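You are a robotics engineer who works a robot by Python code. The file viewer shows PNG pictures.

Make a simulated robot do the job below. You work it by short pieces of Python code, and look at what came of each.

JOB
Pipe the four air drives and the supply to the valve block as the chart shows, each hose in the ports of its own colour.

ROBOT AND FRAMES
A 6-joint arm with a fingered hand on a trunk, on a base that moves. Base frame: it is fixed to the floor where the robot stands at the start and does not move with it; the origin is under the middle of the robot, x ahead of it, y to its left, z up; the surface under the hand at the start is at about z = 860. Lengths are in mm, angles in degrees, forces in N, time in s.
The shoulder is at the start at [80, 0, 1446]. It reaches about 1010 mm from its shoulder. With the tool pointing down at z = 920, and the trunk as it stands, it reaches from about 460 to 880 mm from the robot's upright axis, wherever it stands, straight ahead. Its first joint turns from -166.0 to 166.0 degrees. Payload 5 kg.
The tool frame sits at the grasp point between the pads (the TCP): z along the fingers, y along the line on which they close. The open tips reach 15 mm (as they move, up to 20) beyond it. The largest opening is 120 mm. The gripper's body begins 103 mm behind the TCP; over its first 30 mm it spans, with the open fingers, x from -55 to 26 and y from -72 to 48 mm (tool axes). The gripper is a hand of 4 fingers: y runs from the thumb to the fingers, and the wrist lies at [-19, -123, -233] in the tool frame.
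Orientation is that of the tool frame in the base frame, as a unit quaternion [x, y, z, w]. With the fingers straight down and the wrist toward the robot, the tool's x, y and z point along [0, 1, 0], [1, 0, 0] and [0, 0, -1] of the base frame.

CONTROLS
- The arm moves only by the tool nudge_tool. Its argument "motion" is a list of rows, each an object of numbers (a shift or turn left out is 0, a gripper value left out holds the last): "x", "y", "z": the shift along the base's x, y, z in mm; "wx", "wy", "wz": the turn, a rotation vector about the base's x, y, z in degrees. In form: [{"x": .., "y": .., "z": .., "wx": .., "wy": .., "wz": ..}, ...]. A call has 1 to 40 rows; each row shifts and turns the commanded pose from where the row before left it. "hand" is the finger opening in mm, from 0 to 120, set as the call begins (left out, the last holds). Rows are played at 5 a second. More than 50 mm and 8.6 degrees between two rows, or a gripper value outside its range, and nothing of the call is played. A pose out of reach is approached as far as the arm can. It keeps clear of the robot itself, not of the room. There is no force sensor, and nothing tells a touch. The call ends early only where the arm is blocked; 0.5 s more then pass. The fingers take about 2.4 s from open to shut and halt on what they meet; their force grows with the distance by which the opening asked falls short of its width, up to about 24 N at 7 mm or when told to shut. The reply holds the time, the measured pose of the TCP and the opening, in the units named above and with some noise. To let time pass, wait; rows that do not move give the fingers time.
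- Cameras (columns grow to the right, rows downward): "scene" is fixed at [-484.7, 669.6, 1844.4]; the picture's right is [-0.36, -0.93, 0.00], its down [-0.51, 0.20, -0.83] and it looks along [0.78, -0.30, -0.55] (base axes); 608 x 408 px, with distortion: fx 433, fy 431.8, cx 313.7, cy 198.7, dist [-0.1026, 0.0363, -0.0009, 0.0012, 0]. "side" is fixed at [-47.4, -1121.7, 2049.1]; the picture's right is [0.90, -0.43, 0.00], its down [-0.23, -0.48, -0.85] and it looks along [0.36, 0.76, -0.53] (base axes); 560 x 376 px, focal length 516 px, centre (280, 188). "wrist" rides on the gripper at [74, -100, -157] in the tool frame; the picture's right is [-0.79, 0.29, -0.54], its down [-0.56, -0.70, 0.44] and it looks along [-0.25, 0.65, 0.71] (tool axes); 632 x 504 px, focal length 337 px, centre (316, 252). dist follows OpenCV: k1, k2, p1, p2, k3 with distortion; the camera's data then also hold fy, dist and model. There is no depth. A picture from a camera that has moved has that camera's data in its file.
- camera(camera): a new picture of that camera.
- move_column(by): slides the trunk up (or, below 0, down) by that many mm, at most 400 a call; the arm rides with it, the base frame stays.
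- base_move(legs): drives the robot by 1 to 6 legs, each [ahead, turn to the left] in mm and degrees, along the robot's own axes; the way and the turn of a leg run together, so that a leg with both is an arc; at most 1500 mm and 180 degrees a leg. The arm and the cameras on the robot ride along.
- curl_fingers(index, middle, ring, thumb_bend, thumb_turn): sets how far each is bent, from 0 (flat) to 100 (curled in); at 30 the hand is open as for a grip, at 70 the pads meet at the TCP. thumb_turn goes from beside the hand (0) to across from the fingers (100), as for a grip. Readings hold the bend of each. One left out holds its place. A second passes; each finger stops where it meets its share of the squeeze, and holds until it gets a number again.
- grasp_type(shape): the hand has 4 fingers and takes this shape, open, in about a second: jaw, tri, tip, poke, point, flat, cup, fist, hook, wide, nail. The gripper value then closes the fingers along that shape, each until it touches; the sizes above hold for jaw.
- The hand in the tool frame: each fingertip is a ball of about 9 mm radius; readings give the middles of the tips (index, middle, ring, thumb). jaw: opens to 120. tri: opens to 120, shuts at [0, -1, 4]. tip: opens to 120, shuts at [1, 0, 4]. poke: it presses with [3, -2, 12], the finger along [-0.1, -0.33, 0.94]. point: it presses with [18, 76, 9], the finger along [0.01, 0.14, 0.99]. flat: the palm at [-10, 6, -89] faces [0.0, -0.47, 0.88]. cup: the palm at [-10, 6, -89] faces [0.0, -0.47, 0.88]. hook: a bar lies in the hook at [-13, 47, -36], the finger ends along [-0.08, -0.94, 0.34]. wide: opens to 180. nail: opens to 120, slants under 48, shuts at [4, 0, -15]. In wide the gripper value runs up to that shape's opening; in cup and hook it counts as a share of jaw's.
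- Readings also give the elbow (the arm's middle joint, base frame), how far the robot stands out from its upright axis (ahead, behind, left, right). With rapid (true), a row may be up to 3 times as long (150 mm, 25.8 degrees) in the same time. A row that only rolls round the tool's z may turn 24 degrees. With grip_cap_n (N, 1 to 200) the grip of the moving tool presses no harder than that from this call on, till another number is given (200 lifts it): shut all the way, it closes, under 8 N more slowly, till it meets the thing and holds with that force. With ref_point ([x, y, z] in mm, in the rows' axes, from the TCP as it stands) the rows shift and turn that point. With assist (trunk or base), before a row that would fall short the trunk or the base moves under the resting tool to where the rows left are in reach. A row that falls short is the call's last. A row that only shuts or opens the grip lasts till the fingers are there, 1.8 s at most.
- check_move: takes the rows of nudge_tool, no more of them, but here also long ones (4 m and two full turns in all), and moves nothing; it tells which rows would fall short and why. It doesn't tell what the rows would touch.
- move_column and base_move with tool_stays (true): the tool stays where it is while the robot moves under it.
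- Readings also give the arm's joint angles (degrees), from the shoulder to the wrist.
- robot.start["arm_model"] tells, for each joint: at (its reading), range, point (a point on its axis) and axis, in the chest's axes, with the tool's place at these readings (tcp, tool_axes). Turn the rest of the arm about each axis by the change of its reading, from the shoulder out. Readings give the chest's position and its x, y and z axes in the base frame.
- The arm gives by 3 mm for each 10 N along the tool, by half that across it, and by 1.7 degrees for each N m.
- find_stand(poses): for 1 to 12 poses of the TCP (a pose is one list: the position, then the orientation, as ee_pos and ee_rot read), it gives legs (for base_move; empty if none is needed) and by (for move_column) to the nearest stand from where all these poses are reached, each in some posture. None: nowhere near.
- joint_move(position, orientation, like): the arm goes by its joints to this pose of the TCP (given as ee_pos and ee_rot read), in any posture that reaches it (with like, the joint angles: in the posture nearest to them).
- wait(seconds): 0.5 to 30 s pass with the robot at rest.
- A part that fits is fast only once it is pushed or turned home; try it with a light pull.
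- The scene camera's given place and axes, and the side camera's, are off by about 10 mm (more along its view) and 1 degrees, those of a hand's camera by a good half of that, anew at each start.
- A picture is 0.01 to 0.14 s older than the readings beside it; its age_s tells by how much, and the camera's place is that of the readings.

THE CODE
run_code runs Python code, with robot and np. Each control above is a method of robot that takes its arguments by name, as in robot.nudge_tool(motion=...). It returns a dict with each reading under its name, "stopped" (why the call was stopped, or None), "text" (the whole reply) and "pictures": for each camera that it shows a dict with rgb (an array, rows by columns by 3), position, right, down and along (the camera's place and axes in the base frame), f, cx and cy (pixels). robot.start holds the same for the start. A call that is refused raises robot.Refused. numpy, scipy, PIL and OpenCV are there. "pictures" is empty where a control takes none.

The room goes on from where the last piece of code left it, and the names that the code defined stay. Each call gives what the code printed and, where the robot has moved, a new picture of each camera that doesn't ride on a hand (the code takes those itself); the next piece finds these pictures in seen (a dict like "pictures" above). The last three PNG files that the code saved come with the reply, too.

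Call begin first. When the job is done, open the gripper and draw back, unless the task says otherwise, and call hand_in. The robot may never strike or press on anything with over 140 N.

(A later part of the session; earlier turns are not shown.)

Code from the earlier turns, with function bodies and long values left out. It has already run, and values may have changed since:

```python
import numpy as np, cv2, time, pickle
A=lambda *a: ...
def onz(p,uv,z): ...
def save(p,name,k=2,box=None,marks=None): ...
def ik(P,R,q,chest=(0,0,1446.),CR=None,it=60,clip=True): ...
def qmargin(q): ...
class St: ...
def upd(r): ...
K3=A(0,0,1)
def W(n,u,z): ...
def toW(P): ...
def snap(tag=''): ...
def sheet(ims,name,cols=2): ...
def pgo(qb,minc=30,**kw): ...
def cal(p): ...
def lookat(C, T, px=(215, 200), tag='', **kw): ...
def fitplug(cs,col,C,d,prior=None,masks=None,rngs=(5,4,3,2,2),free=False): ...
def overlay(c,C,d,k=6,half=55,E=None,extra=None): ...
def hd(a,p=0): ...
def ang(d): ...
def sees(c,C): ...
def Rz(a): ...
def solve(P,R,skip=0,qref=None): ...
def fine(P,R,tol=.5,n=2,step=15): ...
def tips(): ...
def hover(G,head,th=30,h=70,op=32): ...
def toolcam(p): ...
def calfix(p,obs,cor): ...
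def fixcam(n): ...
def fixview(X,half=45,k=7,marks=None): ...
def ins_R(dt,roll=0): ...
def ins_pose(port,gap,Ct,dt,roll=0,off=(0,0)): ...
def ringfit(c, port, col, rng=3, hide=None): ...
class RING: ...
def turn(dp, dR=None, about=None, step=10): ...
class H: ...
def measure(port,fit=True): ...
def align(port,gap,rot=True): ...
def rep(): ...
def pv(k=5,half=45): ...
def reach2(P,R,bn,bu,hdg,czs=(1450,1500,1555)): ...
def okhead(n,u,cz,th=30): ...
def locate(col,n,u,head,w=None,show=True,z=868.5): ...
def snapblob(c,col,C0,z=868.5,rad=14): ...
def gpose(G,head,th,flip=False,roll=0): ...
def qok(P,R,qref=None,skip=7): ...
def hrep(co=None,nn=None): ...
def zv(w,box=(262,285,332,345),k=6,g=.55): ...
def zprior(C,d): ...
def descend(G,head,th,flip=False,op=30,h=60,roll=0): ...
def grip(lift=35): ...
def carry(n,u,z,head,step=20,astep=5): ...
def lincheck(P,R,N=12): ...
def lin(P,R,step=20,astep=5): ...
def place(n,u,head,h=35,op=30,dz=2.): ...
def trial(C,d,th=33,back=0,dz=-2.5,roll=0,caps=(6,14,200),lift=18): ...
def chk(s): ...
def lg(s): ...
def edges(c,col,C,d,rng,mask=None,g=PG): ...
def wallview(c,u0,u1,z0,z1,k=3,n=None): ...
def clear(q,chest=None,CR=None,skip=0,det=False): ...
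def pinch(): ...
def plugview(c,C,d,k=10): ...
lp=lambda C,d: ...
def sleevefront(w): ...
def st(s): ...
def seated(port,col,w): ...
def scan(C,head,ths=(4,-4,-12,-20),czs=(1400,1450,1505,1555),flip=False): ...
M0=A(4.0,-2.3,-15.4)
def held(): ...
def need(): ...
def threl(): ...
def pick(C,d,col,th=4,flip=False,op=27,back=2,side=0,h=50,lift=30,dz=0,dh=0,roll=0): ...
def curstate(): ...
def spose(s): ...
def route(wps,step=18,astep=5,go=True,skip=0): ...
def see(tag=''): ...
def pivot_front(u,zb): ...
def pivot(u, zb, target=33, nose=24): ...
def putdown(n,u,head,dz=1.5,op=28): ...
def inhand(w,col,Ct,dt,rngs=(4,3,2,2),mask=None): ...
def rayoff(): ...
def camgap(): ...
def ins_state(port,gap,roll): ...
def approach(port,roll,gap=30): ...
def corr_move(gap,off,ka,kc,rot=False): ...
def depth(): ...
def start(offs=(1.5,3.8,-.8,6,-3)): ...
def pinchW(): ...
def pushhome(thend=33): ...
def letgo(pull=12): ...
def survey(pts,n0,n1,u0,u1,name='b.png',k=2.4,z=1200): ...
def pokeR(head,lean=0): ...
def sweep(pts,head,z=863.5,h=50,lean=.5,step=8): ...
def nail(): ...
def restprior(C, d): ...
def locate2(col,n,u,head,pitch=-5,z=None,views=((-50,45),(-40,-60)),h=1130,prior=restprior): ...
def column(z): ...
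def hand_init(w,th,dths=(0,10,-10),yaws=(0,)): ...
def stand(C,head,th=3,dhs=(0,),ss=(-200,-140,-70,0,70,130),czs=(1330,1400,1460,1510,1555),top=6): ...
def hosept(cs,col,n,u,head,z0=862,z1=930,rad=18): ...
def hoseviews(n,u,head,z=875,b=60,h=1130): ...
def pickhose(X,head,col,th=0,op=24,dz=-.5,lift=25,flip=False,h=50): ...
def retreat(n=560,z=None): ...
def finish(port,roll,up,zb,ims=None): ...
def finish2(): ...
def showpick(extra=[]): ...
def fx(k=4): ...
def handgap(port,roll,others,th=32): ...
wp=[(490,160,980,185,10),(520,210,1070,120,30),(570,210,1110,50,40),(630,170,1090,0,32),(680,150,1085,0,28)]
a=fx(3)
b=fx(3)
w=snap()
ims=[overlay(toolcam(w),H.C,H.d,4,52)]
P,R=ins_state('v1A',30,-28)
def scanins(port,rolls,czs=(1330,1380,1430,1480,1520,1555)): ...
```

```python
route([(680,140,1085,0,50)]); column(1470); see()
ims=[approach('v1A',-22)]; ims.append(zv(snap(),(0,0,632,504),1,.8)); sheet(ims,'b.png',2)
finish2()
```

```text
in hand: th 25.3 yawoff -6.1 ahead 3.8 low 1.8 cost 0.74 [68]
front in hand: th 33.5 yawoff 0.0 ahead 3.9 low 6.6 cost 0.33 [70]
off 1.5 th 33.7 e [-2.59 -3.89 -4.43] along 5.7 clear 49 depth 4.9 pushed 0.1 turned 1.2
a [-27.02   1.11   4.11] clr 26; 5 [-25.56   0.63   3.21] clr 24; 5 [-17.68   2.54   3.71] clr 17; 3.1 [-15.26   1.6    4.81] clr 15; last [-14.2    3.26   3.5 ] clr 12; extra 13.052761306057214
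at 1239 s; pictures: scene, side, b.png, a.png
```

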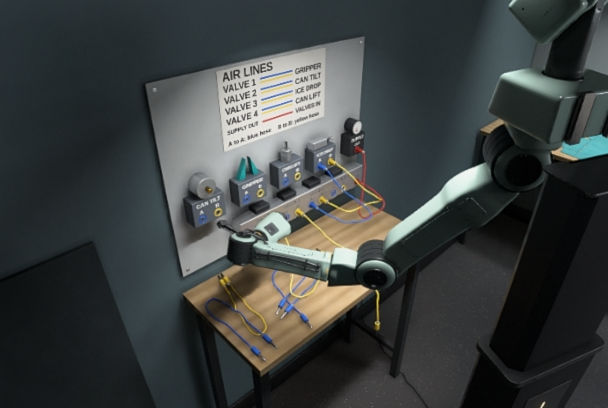

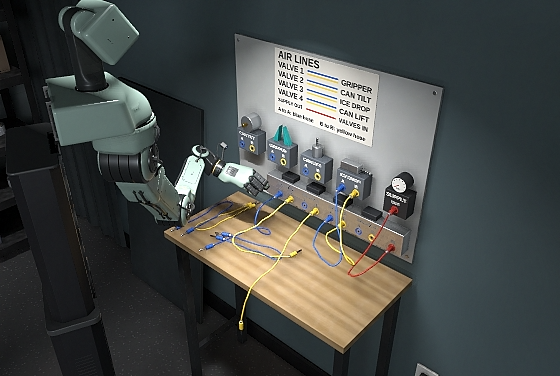

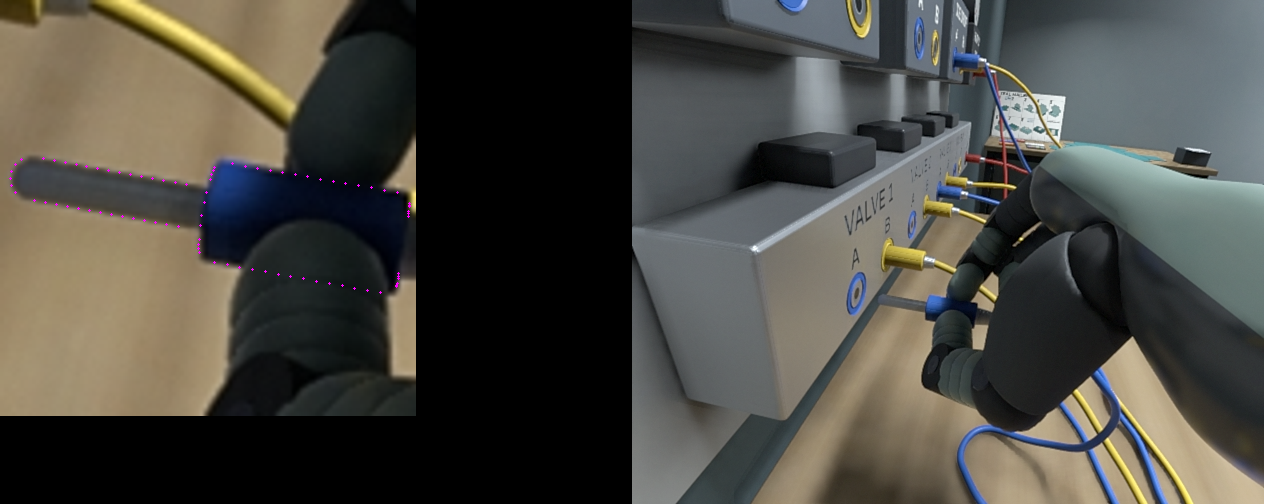

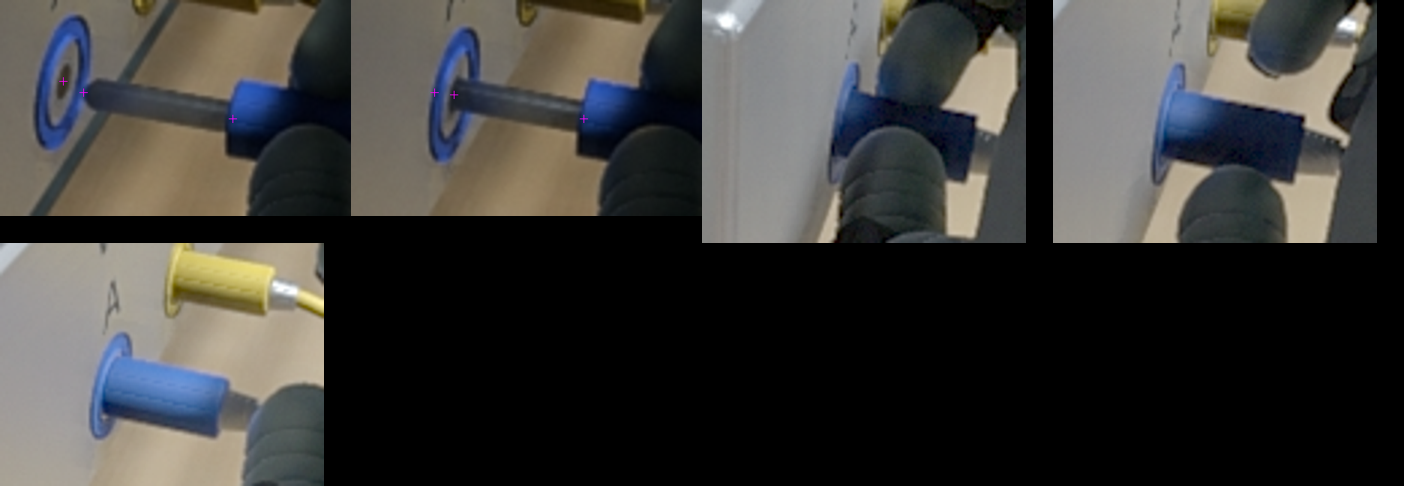

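```python
def home(n=560,u=60,z=1080,head=60,cz=1555):
    column(cz); P,R=gpose(W(n,u,z),head,5); q,m=qok(P,R); pgo(q)
retreat(590,1090); home(560,150,1080,60)
ws=survey([(540,-20),(560,130),(520,300),(680,300)],420,815,-130,400,'b.png',k=2.8,z=1220)
```

```text
at 1256 s; pictures: scene, side, b.png
```

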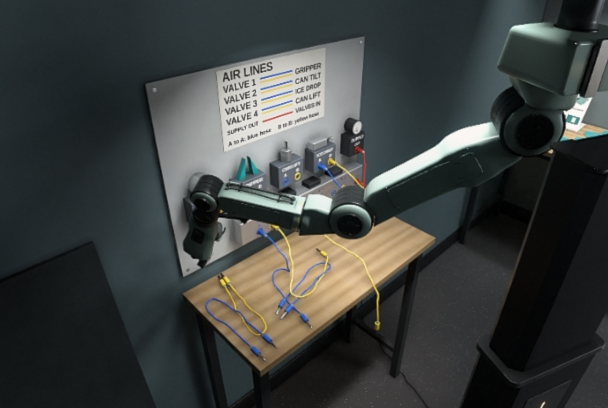

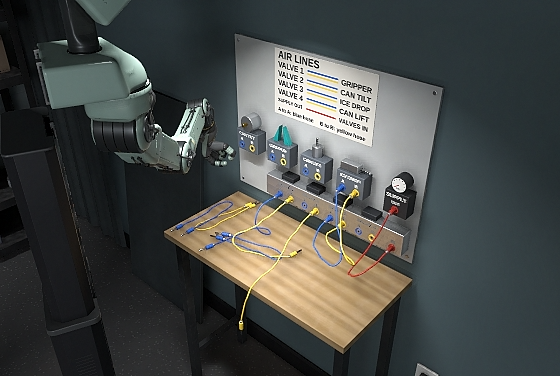

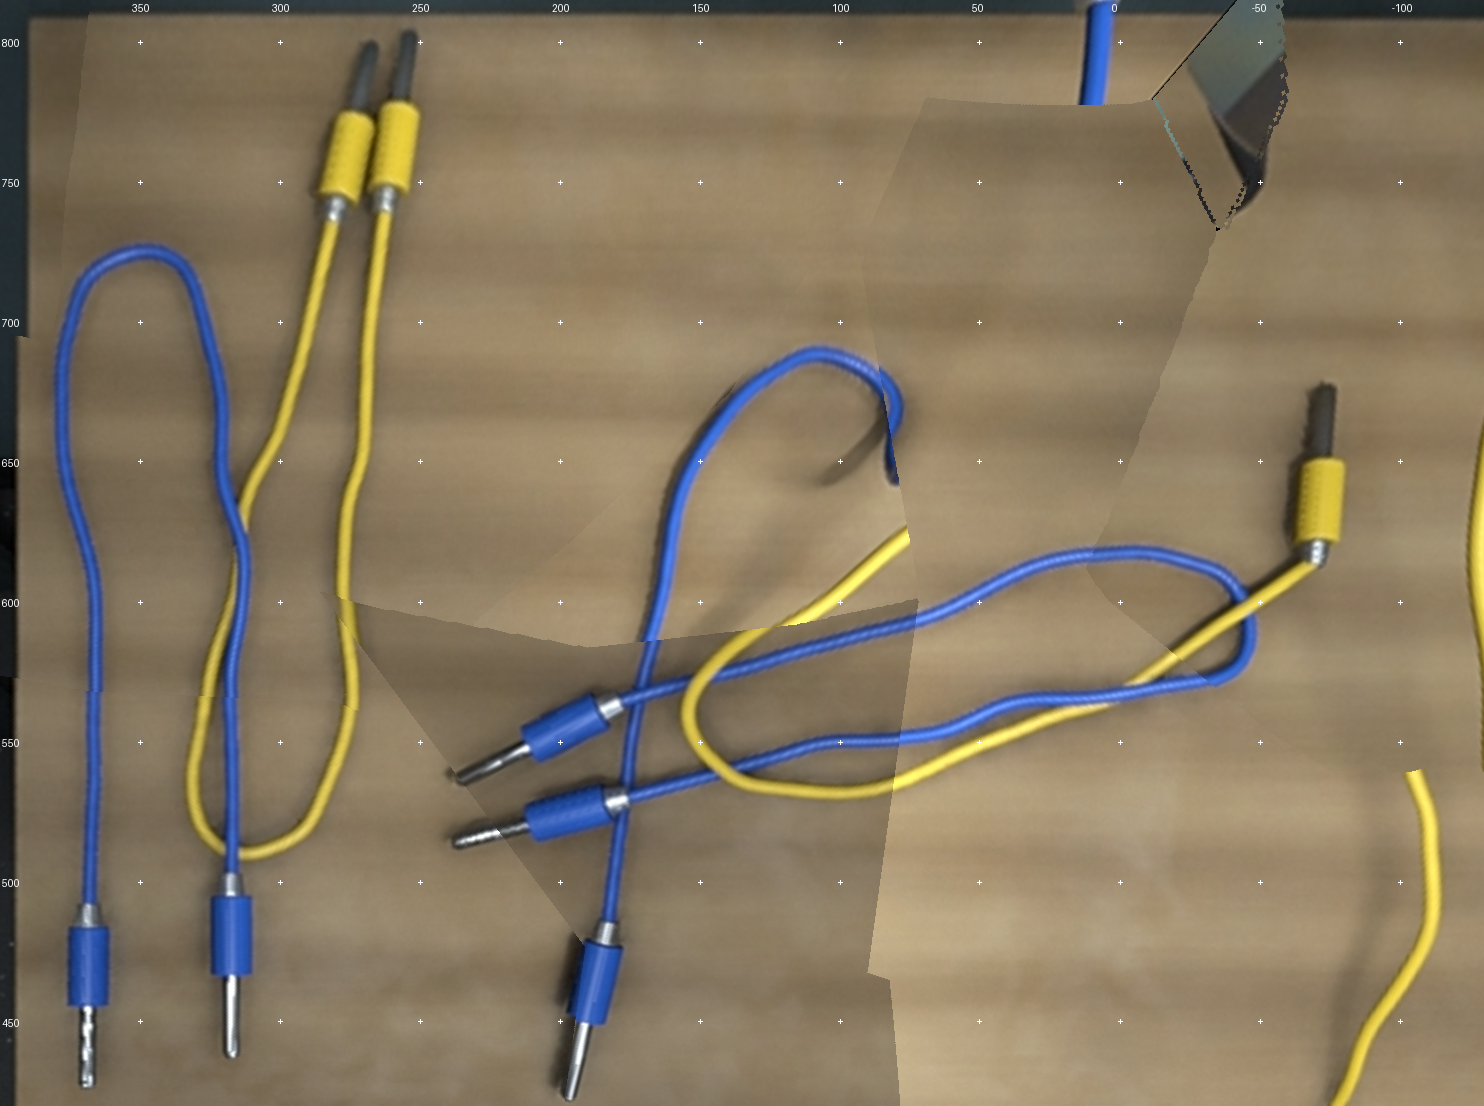

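```python
ws=sweep([(527,236),(532,222),(540,206),(556,205),(583,207)],100)
nail()
w=lookat((520,200,1130),(560,190,865))
sheet([zv(x,(150,150,450,400),2,.8) for x in ws]+[save(w,None,1)],'a.png',3)
```

```text
at 1277 s; pictures: scene, side, a.png
```

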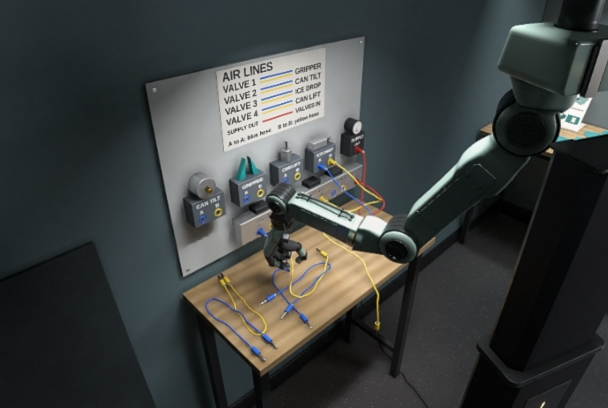

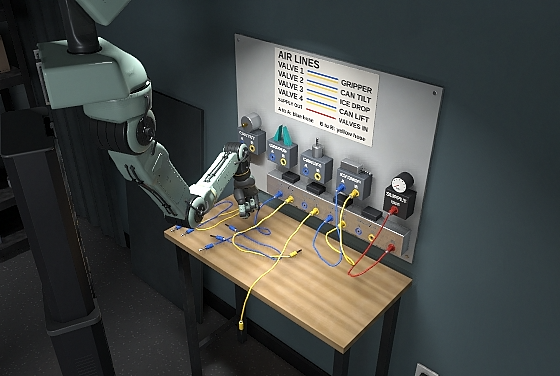

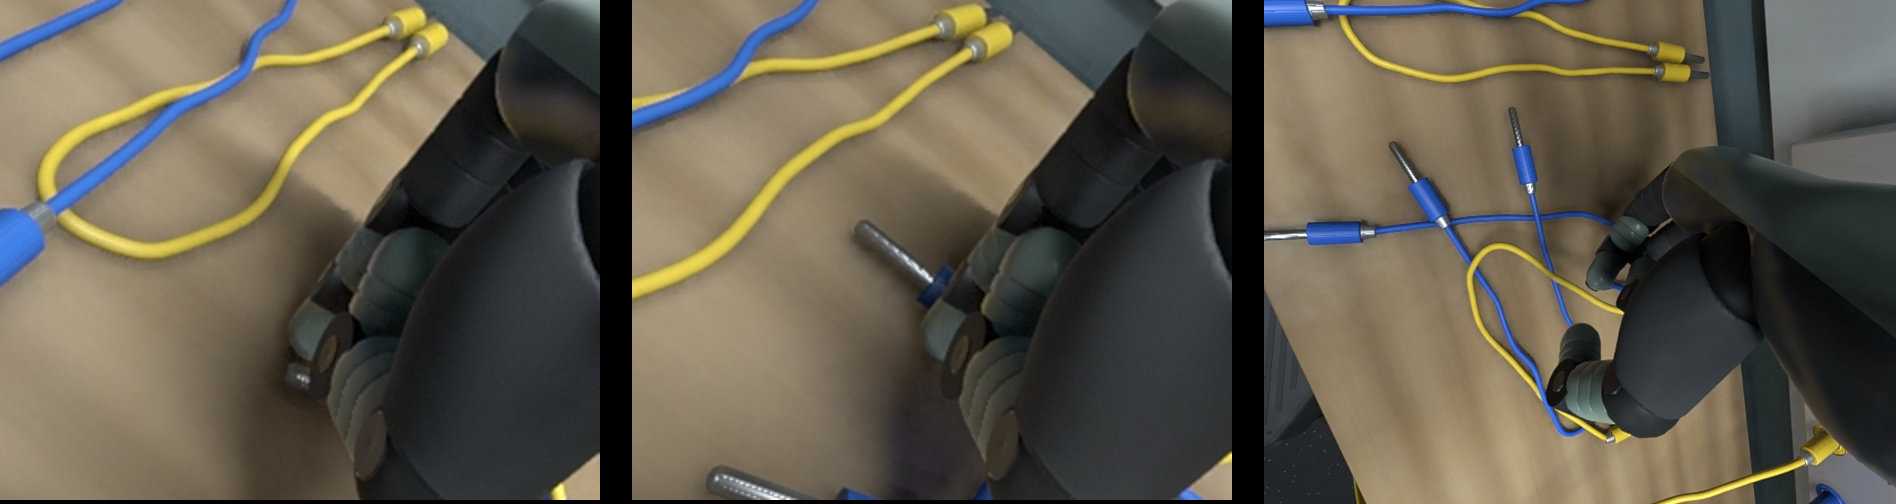

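```python
def grab(col,n,u,head,w,th=2,dh=0,hov=70,**kw):
    C0,d0=locate(col,n,u,head,w=w); i0=locate.im[1]
    G=C0+K3*hov-hd(ang(d0)[0]+dh)*12
    P,R=gpose(G,ang(d0)[0]+dh,th+1); q,m=qok(P,R); pgo(q,hand=27,grip_cap_n=200); w2=snap()
    C,d=fitplug([cal(w),cal(w2)],col,C0,d0,prior=restprior,rngs=(6,4,3,2,2)); print(toW(C),ang(d),'cost %.2f'%fitplug.cost,fitplug.n)
    grab.C,grab.d=C,d; pick.im=[]; i1=overlay(cal(w2),C,d,3.3,50)
    if fitplug.cost>.7 or min(fitplug.n)<40 or np.linalg.norm(C-C0)>4:
        sheet([i0,i1,save(w2,None,1)],'a.png',3); raise Exception('poor fit')
    try: pick(C,d,col,th=th,dh=dh,**{**dict(back=2.5,op=26,lift=25,h=45),**kw})
    finally: showpick([i1])
    if H.head<-90: H.head%=360
    print(curstate())
c=cal(w); X=toW(onz(c,(1524-1264,163),868)); X2=toW(onz(c,(1513-1264,110),864)); h0=np.degrees(np.arctan2(X2[1]-X[1],X2[0]-X[0])); print(X,h0)
grab('b',X[0],X[1],h0,w)
```

```text
[600.81 208.73 868.  ] 85.88756031042168
plug [600.83 207.28 868.26] [88.75 -2.05] cost 0.03 [86]
[600.43 206.98 868.89] [88.62 -2.13] cost 0.31 [86, 86]
at [-0.34 -0.12  1.4 ]
in hand: th -1.2 yawoff -3.7 ahead 1.3 low 1.4 cost 0.21 [63]
[601.89 202.94 893.39  88.58   1.77   0.13]
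at 1289 s; pictures: scene, side, a.png
```

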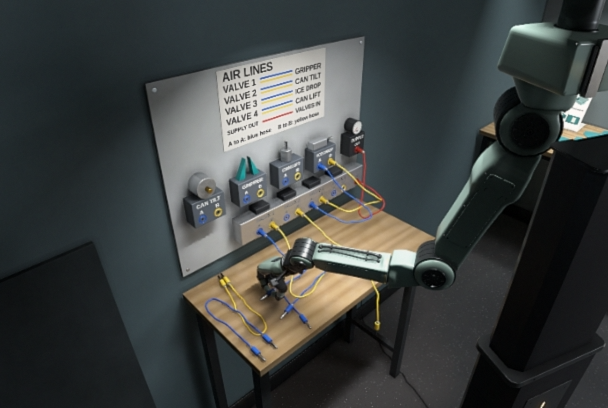

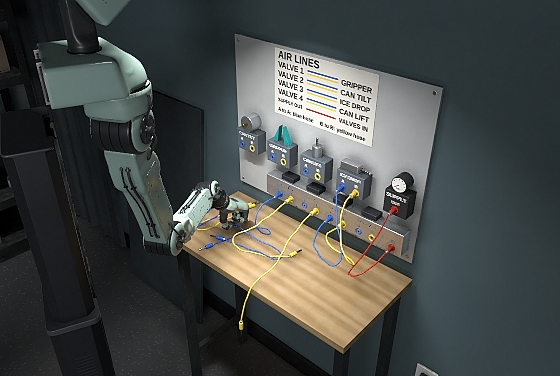

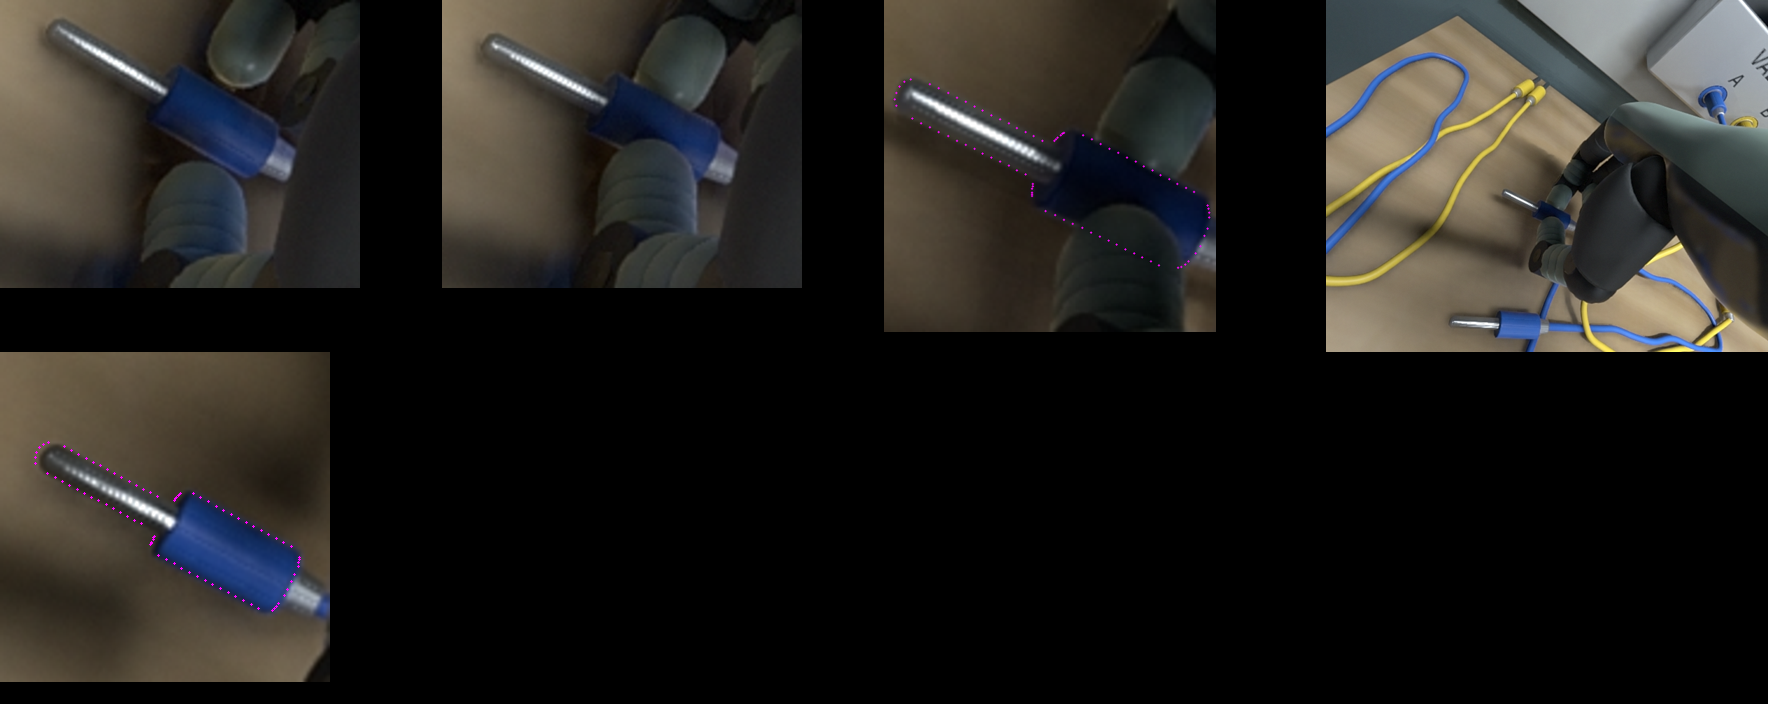

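```python
wp=[(590,290,930,90,15),(570,360,1010,85,30)]
print(route(wp,go=False)); route(wp,step=10); i1=see(); sheet(fx(),'a.png')
```

```text
(np.float64(32.5), array([600., 217., 899.,  89.,   4.,   0.]), array([-52.,  11.,   0.,  78., -19., -55.,  38.]))
 in hand: th -4.3 yawoff -4.6 ahead 1.4 low 2.5 cost 0.60 [63]
at 1295 s; pictures: scene, side, a.png
```

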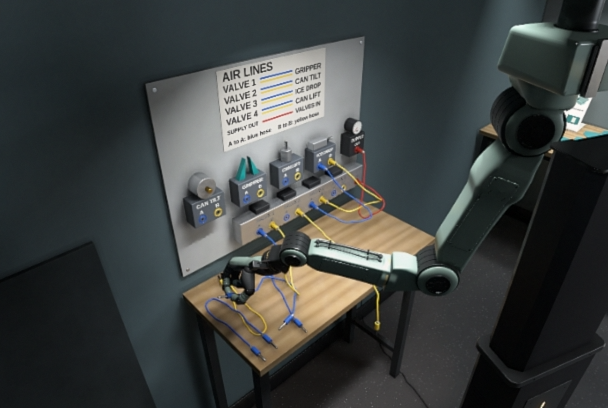

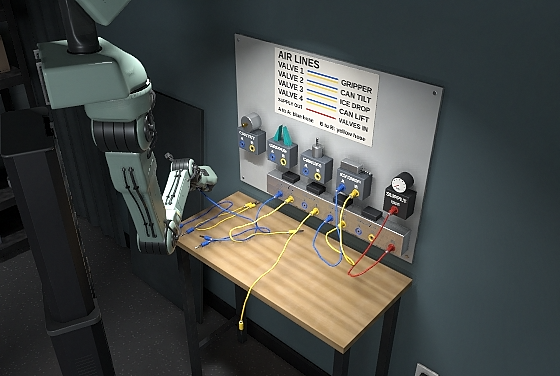

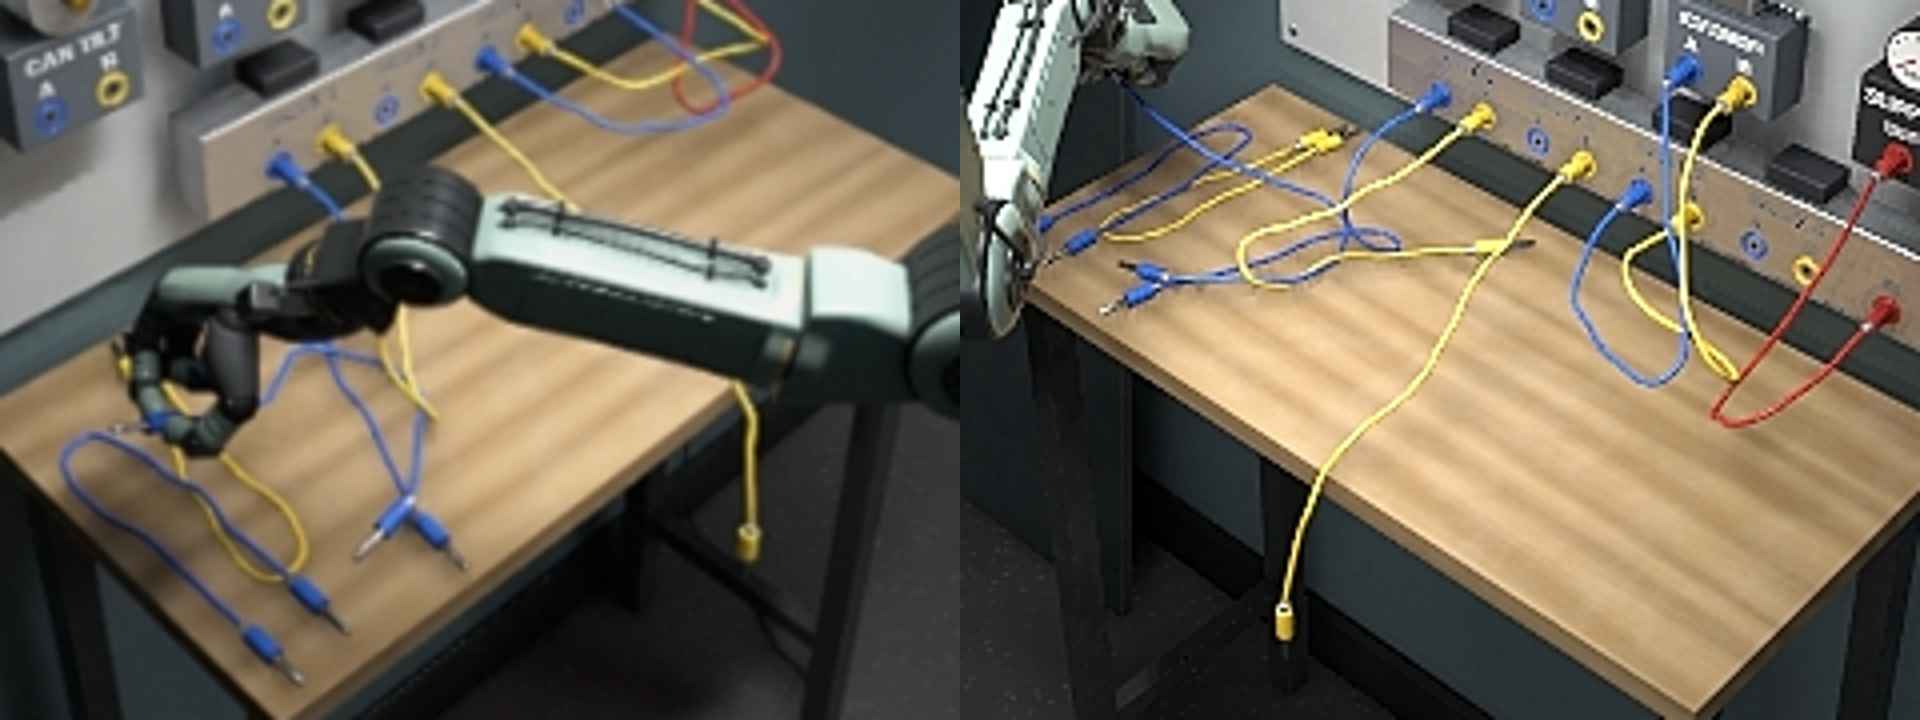

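```python
wp=[(560,370,1080,80,40)]
route(wp,step=10); i1=see(); sd=robot.camera(camera='side')['pictures']['side']
sheet([zv(H.w,(0,0,632,504),1.5,.8),save(sd,None,7,(180,180,310,280))],'a.png')
```

```text
in hand: th -3.2 yawoff -2.6 ahead 1.9 low 1.9 cost 0.64 [63]
at 1297 s; pictures: scene, side, a.png
```

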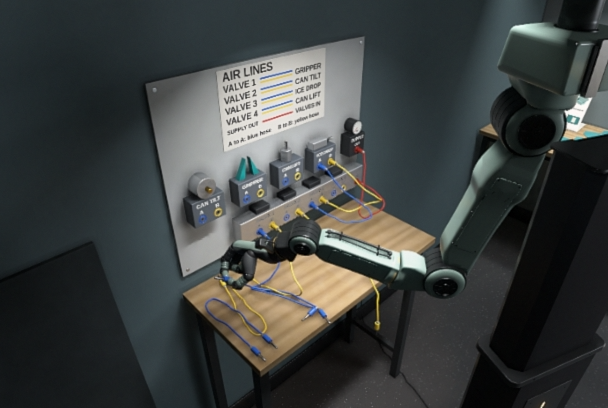

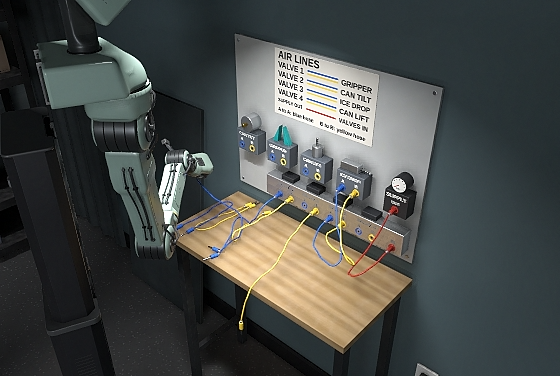

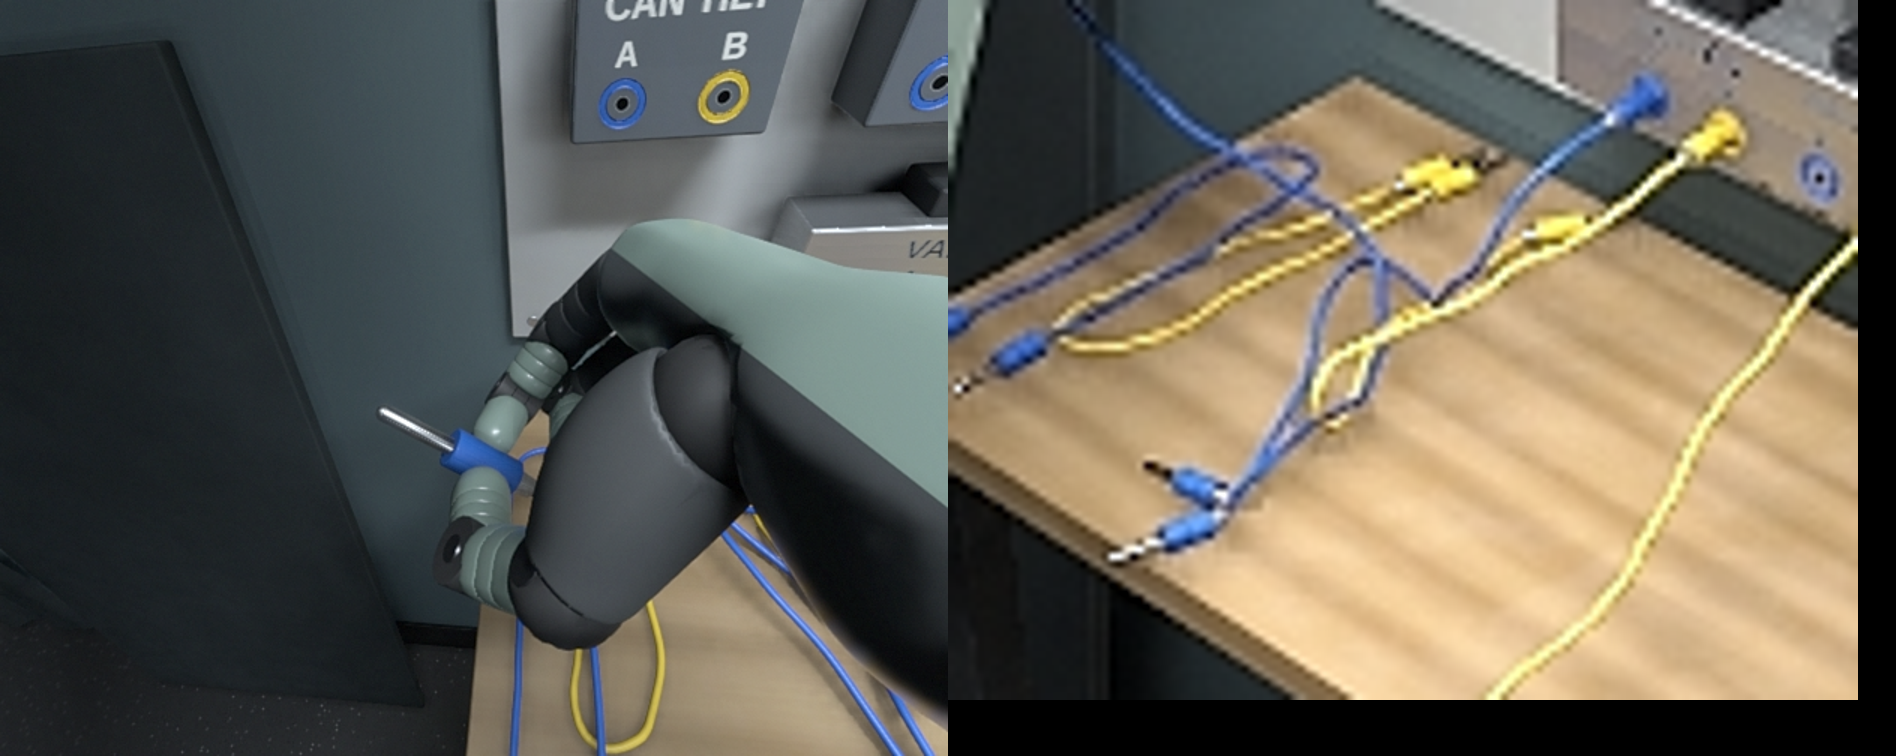

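```python
wp=[(560,340,1200,70,55),(570,290,1310,60,65)]
print(route(wp,go=False)); route(wp,step=10); i1=see(); 
sd=robot.camera(camera='side')['pictures']['side']; sc=robot.camera(camera='scene')['pictures']['scene']
sheet([save(sc,None,5,(190,200,370,370)),save(sd,None,5,(160,110,340,280))],'a.png')
```

```text
(np.float64(17.2), array([ 570.,  290., 1310.,   60.,   65.,    0.]), array([-60.,   8.,   0., 130., -18., -70.,  87.]))
 in hand: th -1.7 yawoff -3.5 ahead 1.5 low 2.2 cost 0.35 [63]
at 1304 s; pictures: scene, side, a.png
```

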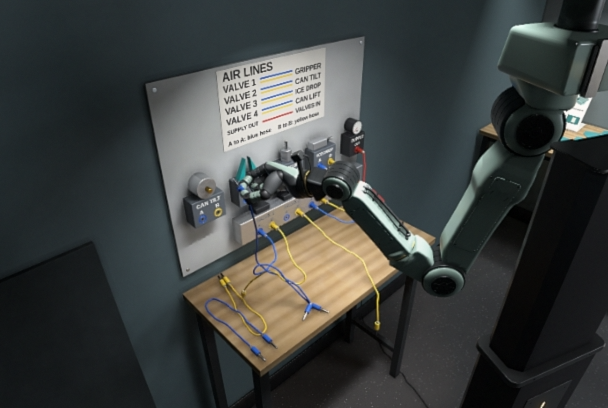

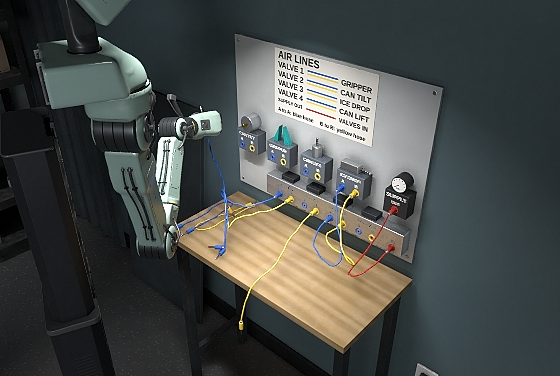

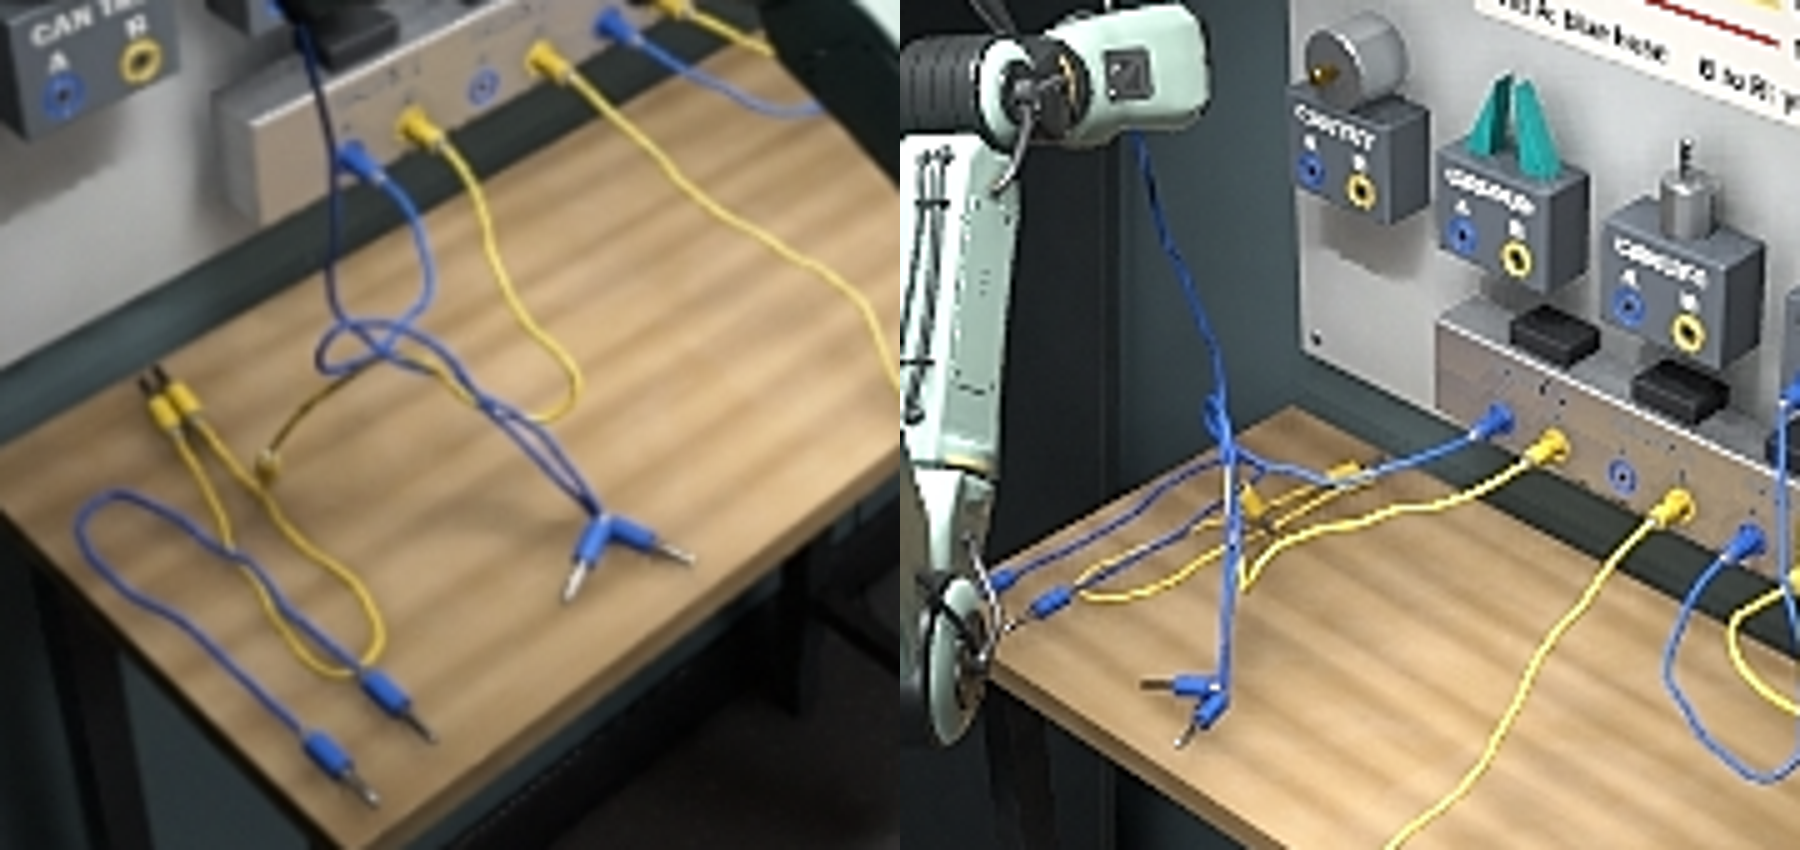

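```python
best=None
for hdg in (-30,0,30,60,90):
  for th in (50,65,80):
    for n,u in ((560,230),(600,240),(560,280)):
      wp=[(570,270,1370,(60+hdg)/2,(65+th)/2),(n,u,1480,hdg,th)]
      r=route(wp,go=False)
      if r[0]>3: print(hdg,th,n,u,r[0])
```

```text
0 65 560 230 5.1
0 65 600 240 7.0
0 65 560 280 3.9
0 80 560 230 16.0
0 80 600 240 17.0
0 80 560 280 14.2
30 65 560 230 12.2
30 65 600 240 14.7
30 65 560 280 13.6
30 80 560 230 11.4
30 80 600 240 14.9
30 80 560 280 14.9
60 65 560 230 3.2
60 65 600 240 9.8
60 65 560 280 7.9
60 80 600 240 9.3
60 80 560 280 6.8
90 50 600 240 4.4
90 65 560 230 10.8
90 65 600 240 12.5
90 65 560 280 12.0
90 80 560 230 11.6
90 80 600 240 13.4
90 80 560 280 12.8
at 1304 s; pictures: none, as the robot has not moved
```

```python
def fy():
    sd=robot.camera(camera='side')['pictures']['side']; sc=robot.camera(camera='scene')['pictures']['scene']
    return [save(sc,None,4,(190,180,400,370)),save(sd,None,4,(160,110,370,300))]
route([(570,250,1380,45,72)],step=9); i1=see(); a=fy()
route([(570,230,1480,30,78)],step=9); upd(robot.wait(seconds=1)); i1=see(); b=fy()
sheet(a+b,'a.png')
```

```text
in hand: th -0.1 yawoff -2.9 ahead 2.0 low 1.3 cost 0.14 [63]
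 in hand: th 0.3 yawoff -2.6 ahead 1.9 low 1.7 cost 0.22 [63]
at 1311 s; pictures: scene, side, a.png
```

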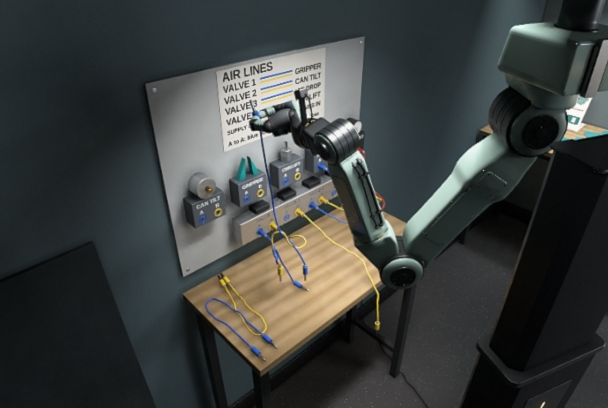

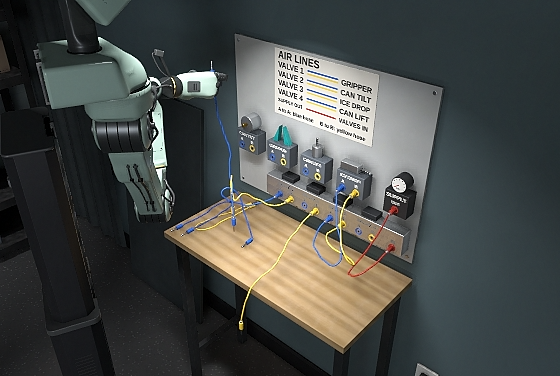

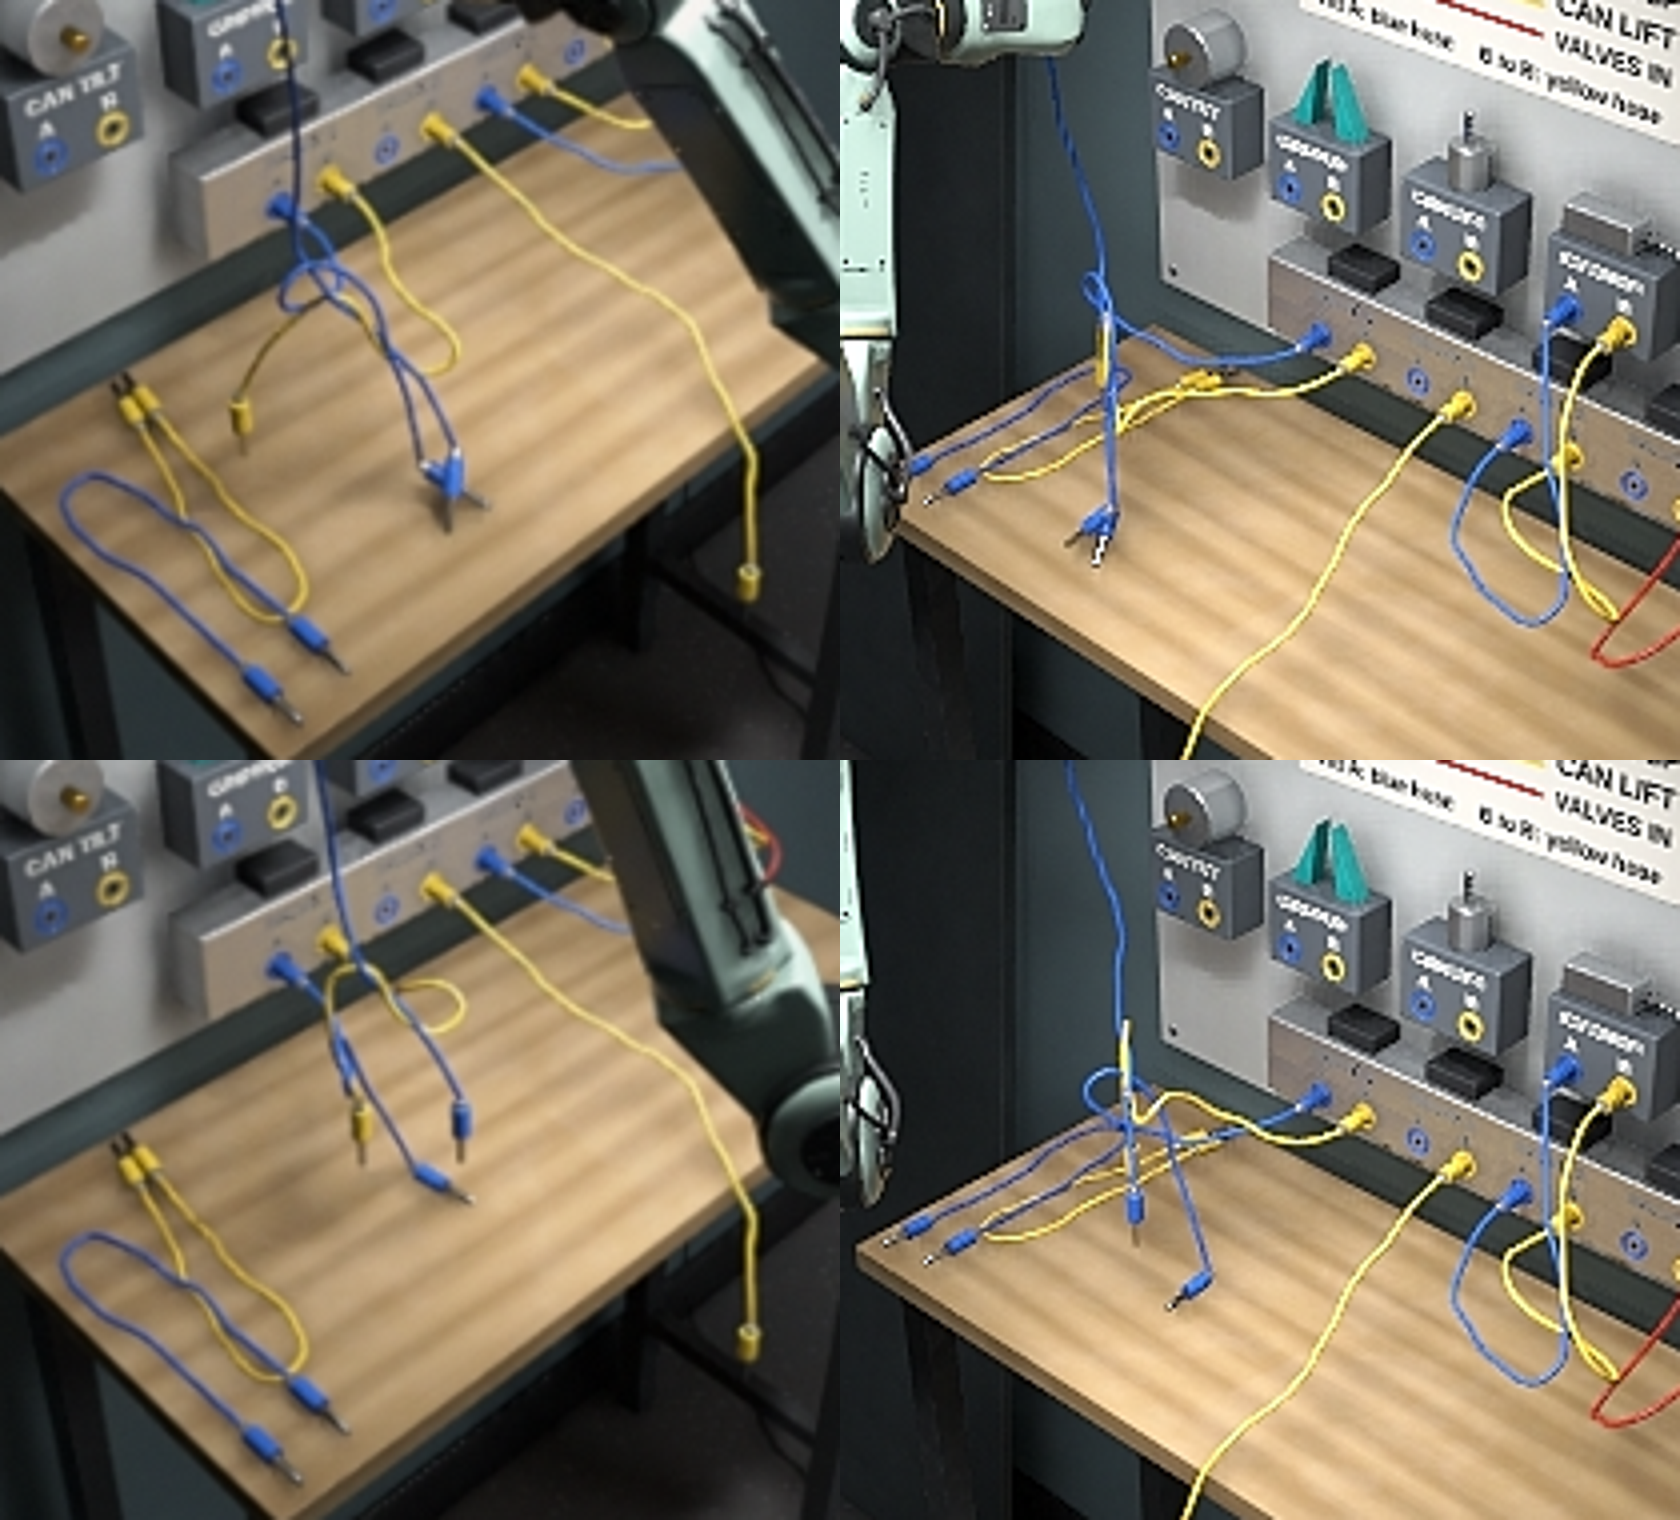

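```python
for wp in ([(560,240,1620,30,88)],[(540,260,1620,20,90)],[(560,240,1700,20,95)]): print(route(wp,go=False))
route([(560,240,1620,30,88)],step=10); upd(robot.wait(seconds=1)); i1=see(); a=fy()
sheet(a,'a.png')
```

```text
(np.float64(12.1), array([ 565.,  236., 1568.,   30.,   84.,    0.]), array([-72.,  35.,   0., 135., -56., -89.,  95.]))
(np.float64(13.3), array([ 569.,  234., 1496.,   29.,   80.,    0.]), array([-71.,  27.,   0., 134., -57., -88., 100.]))
(np.float64(13.1), array([ 572.,  231., 1497.,   29.,   80.,    0.]), array([-71.,  27.,   0., 134., -56., -88., 100.]))
 in hand: th 1.2 yawoff -4.5 ahead 2.2 low 1.6 cost 0.46 [56]
at 1318 s; pictures: scene, side, a.png
```

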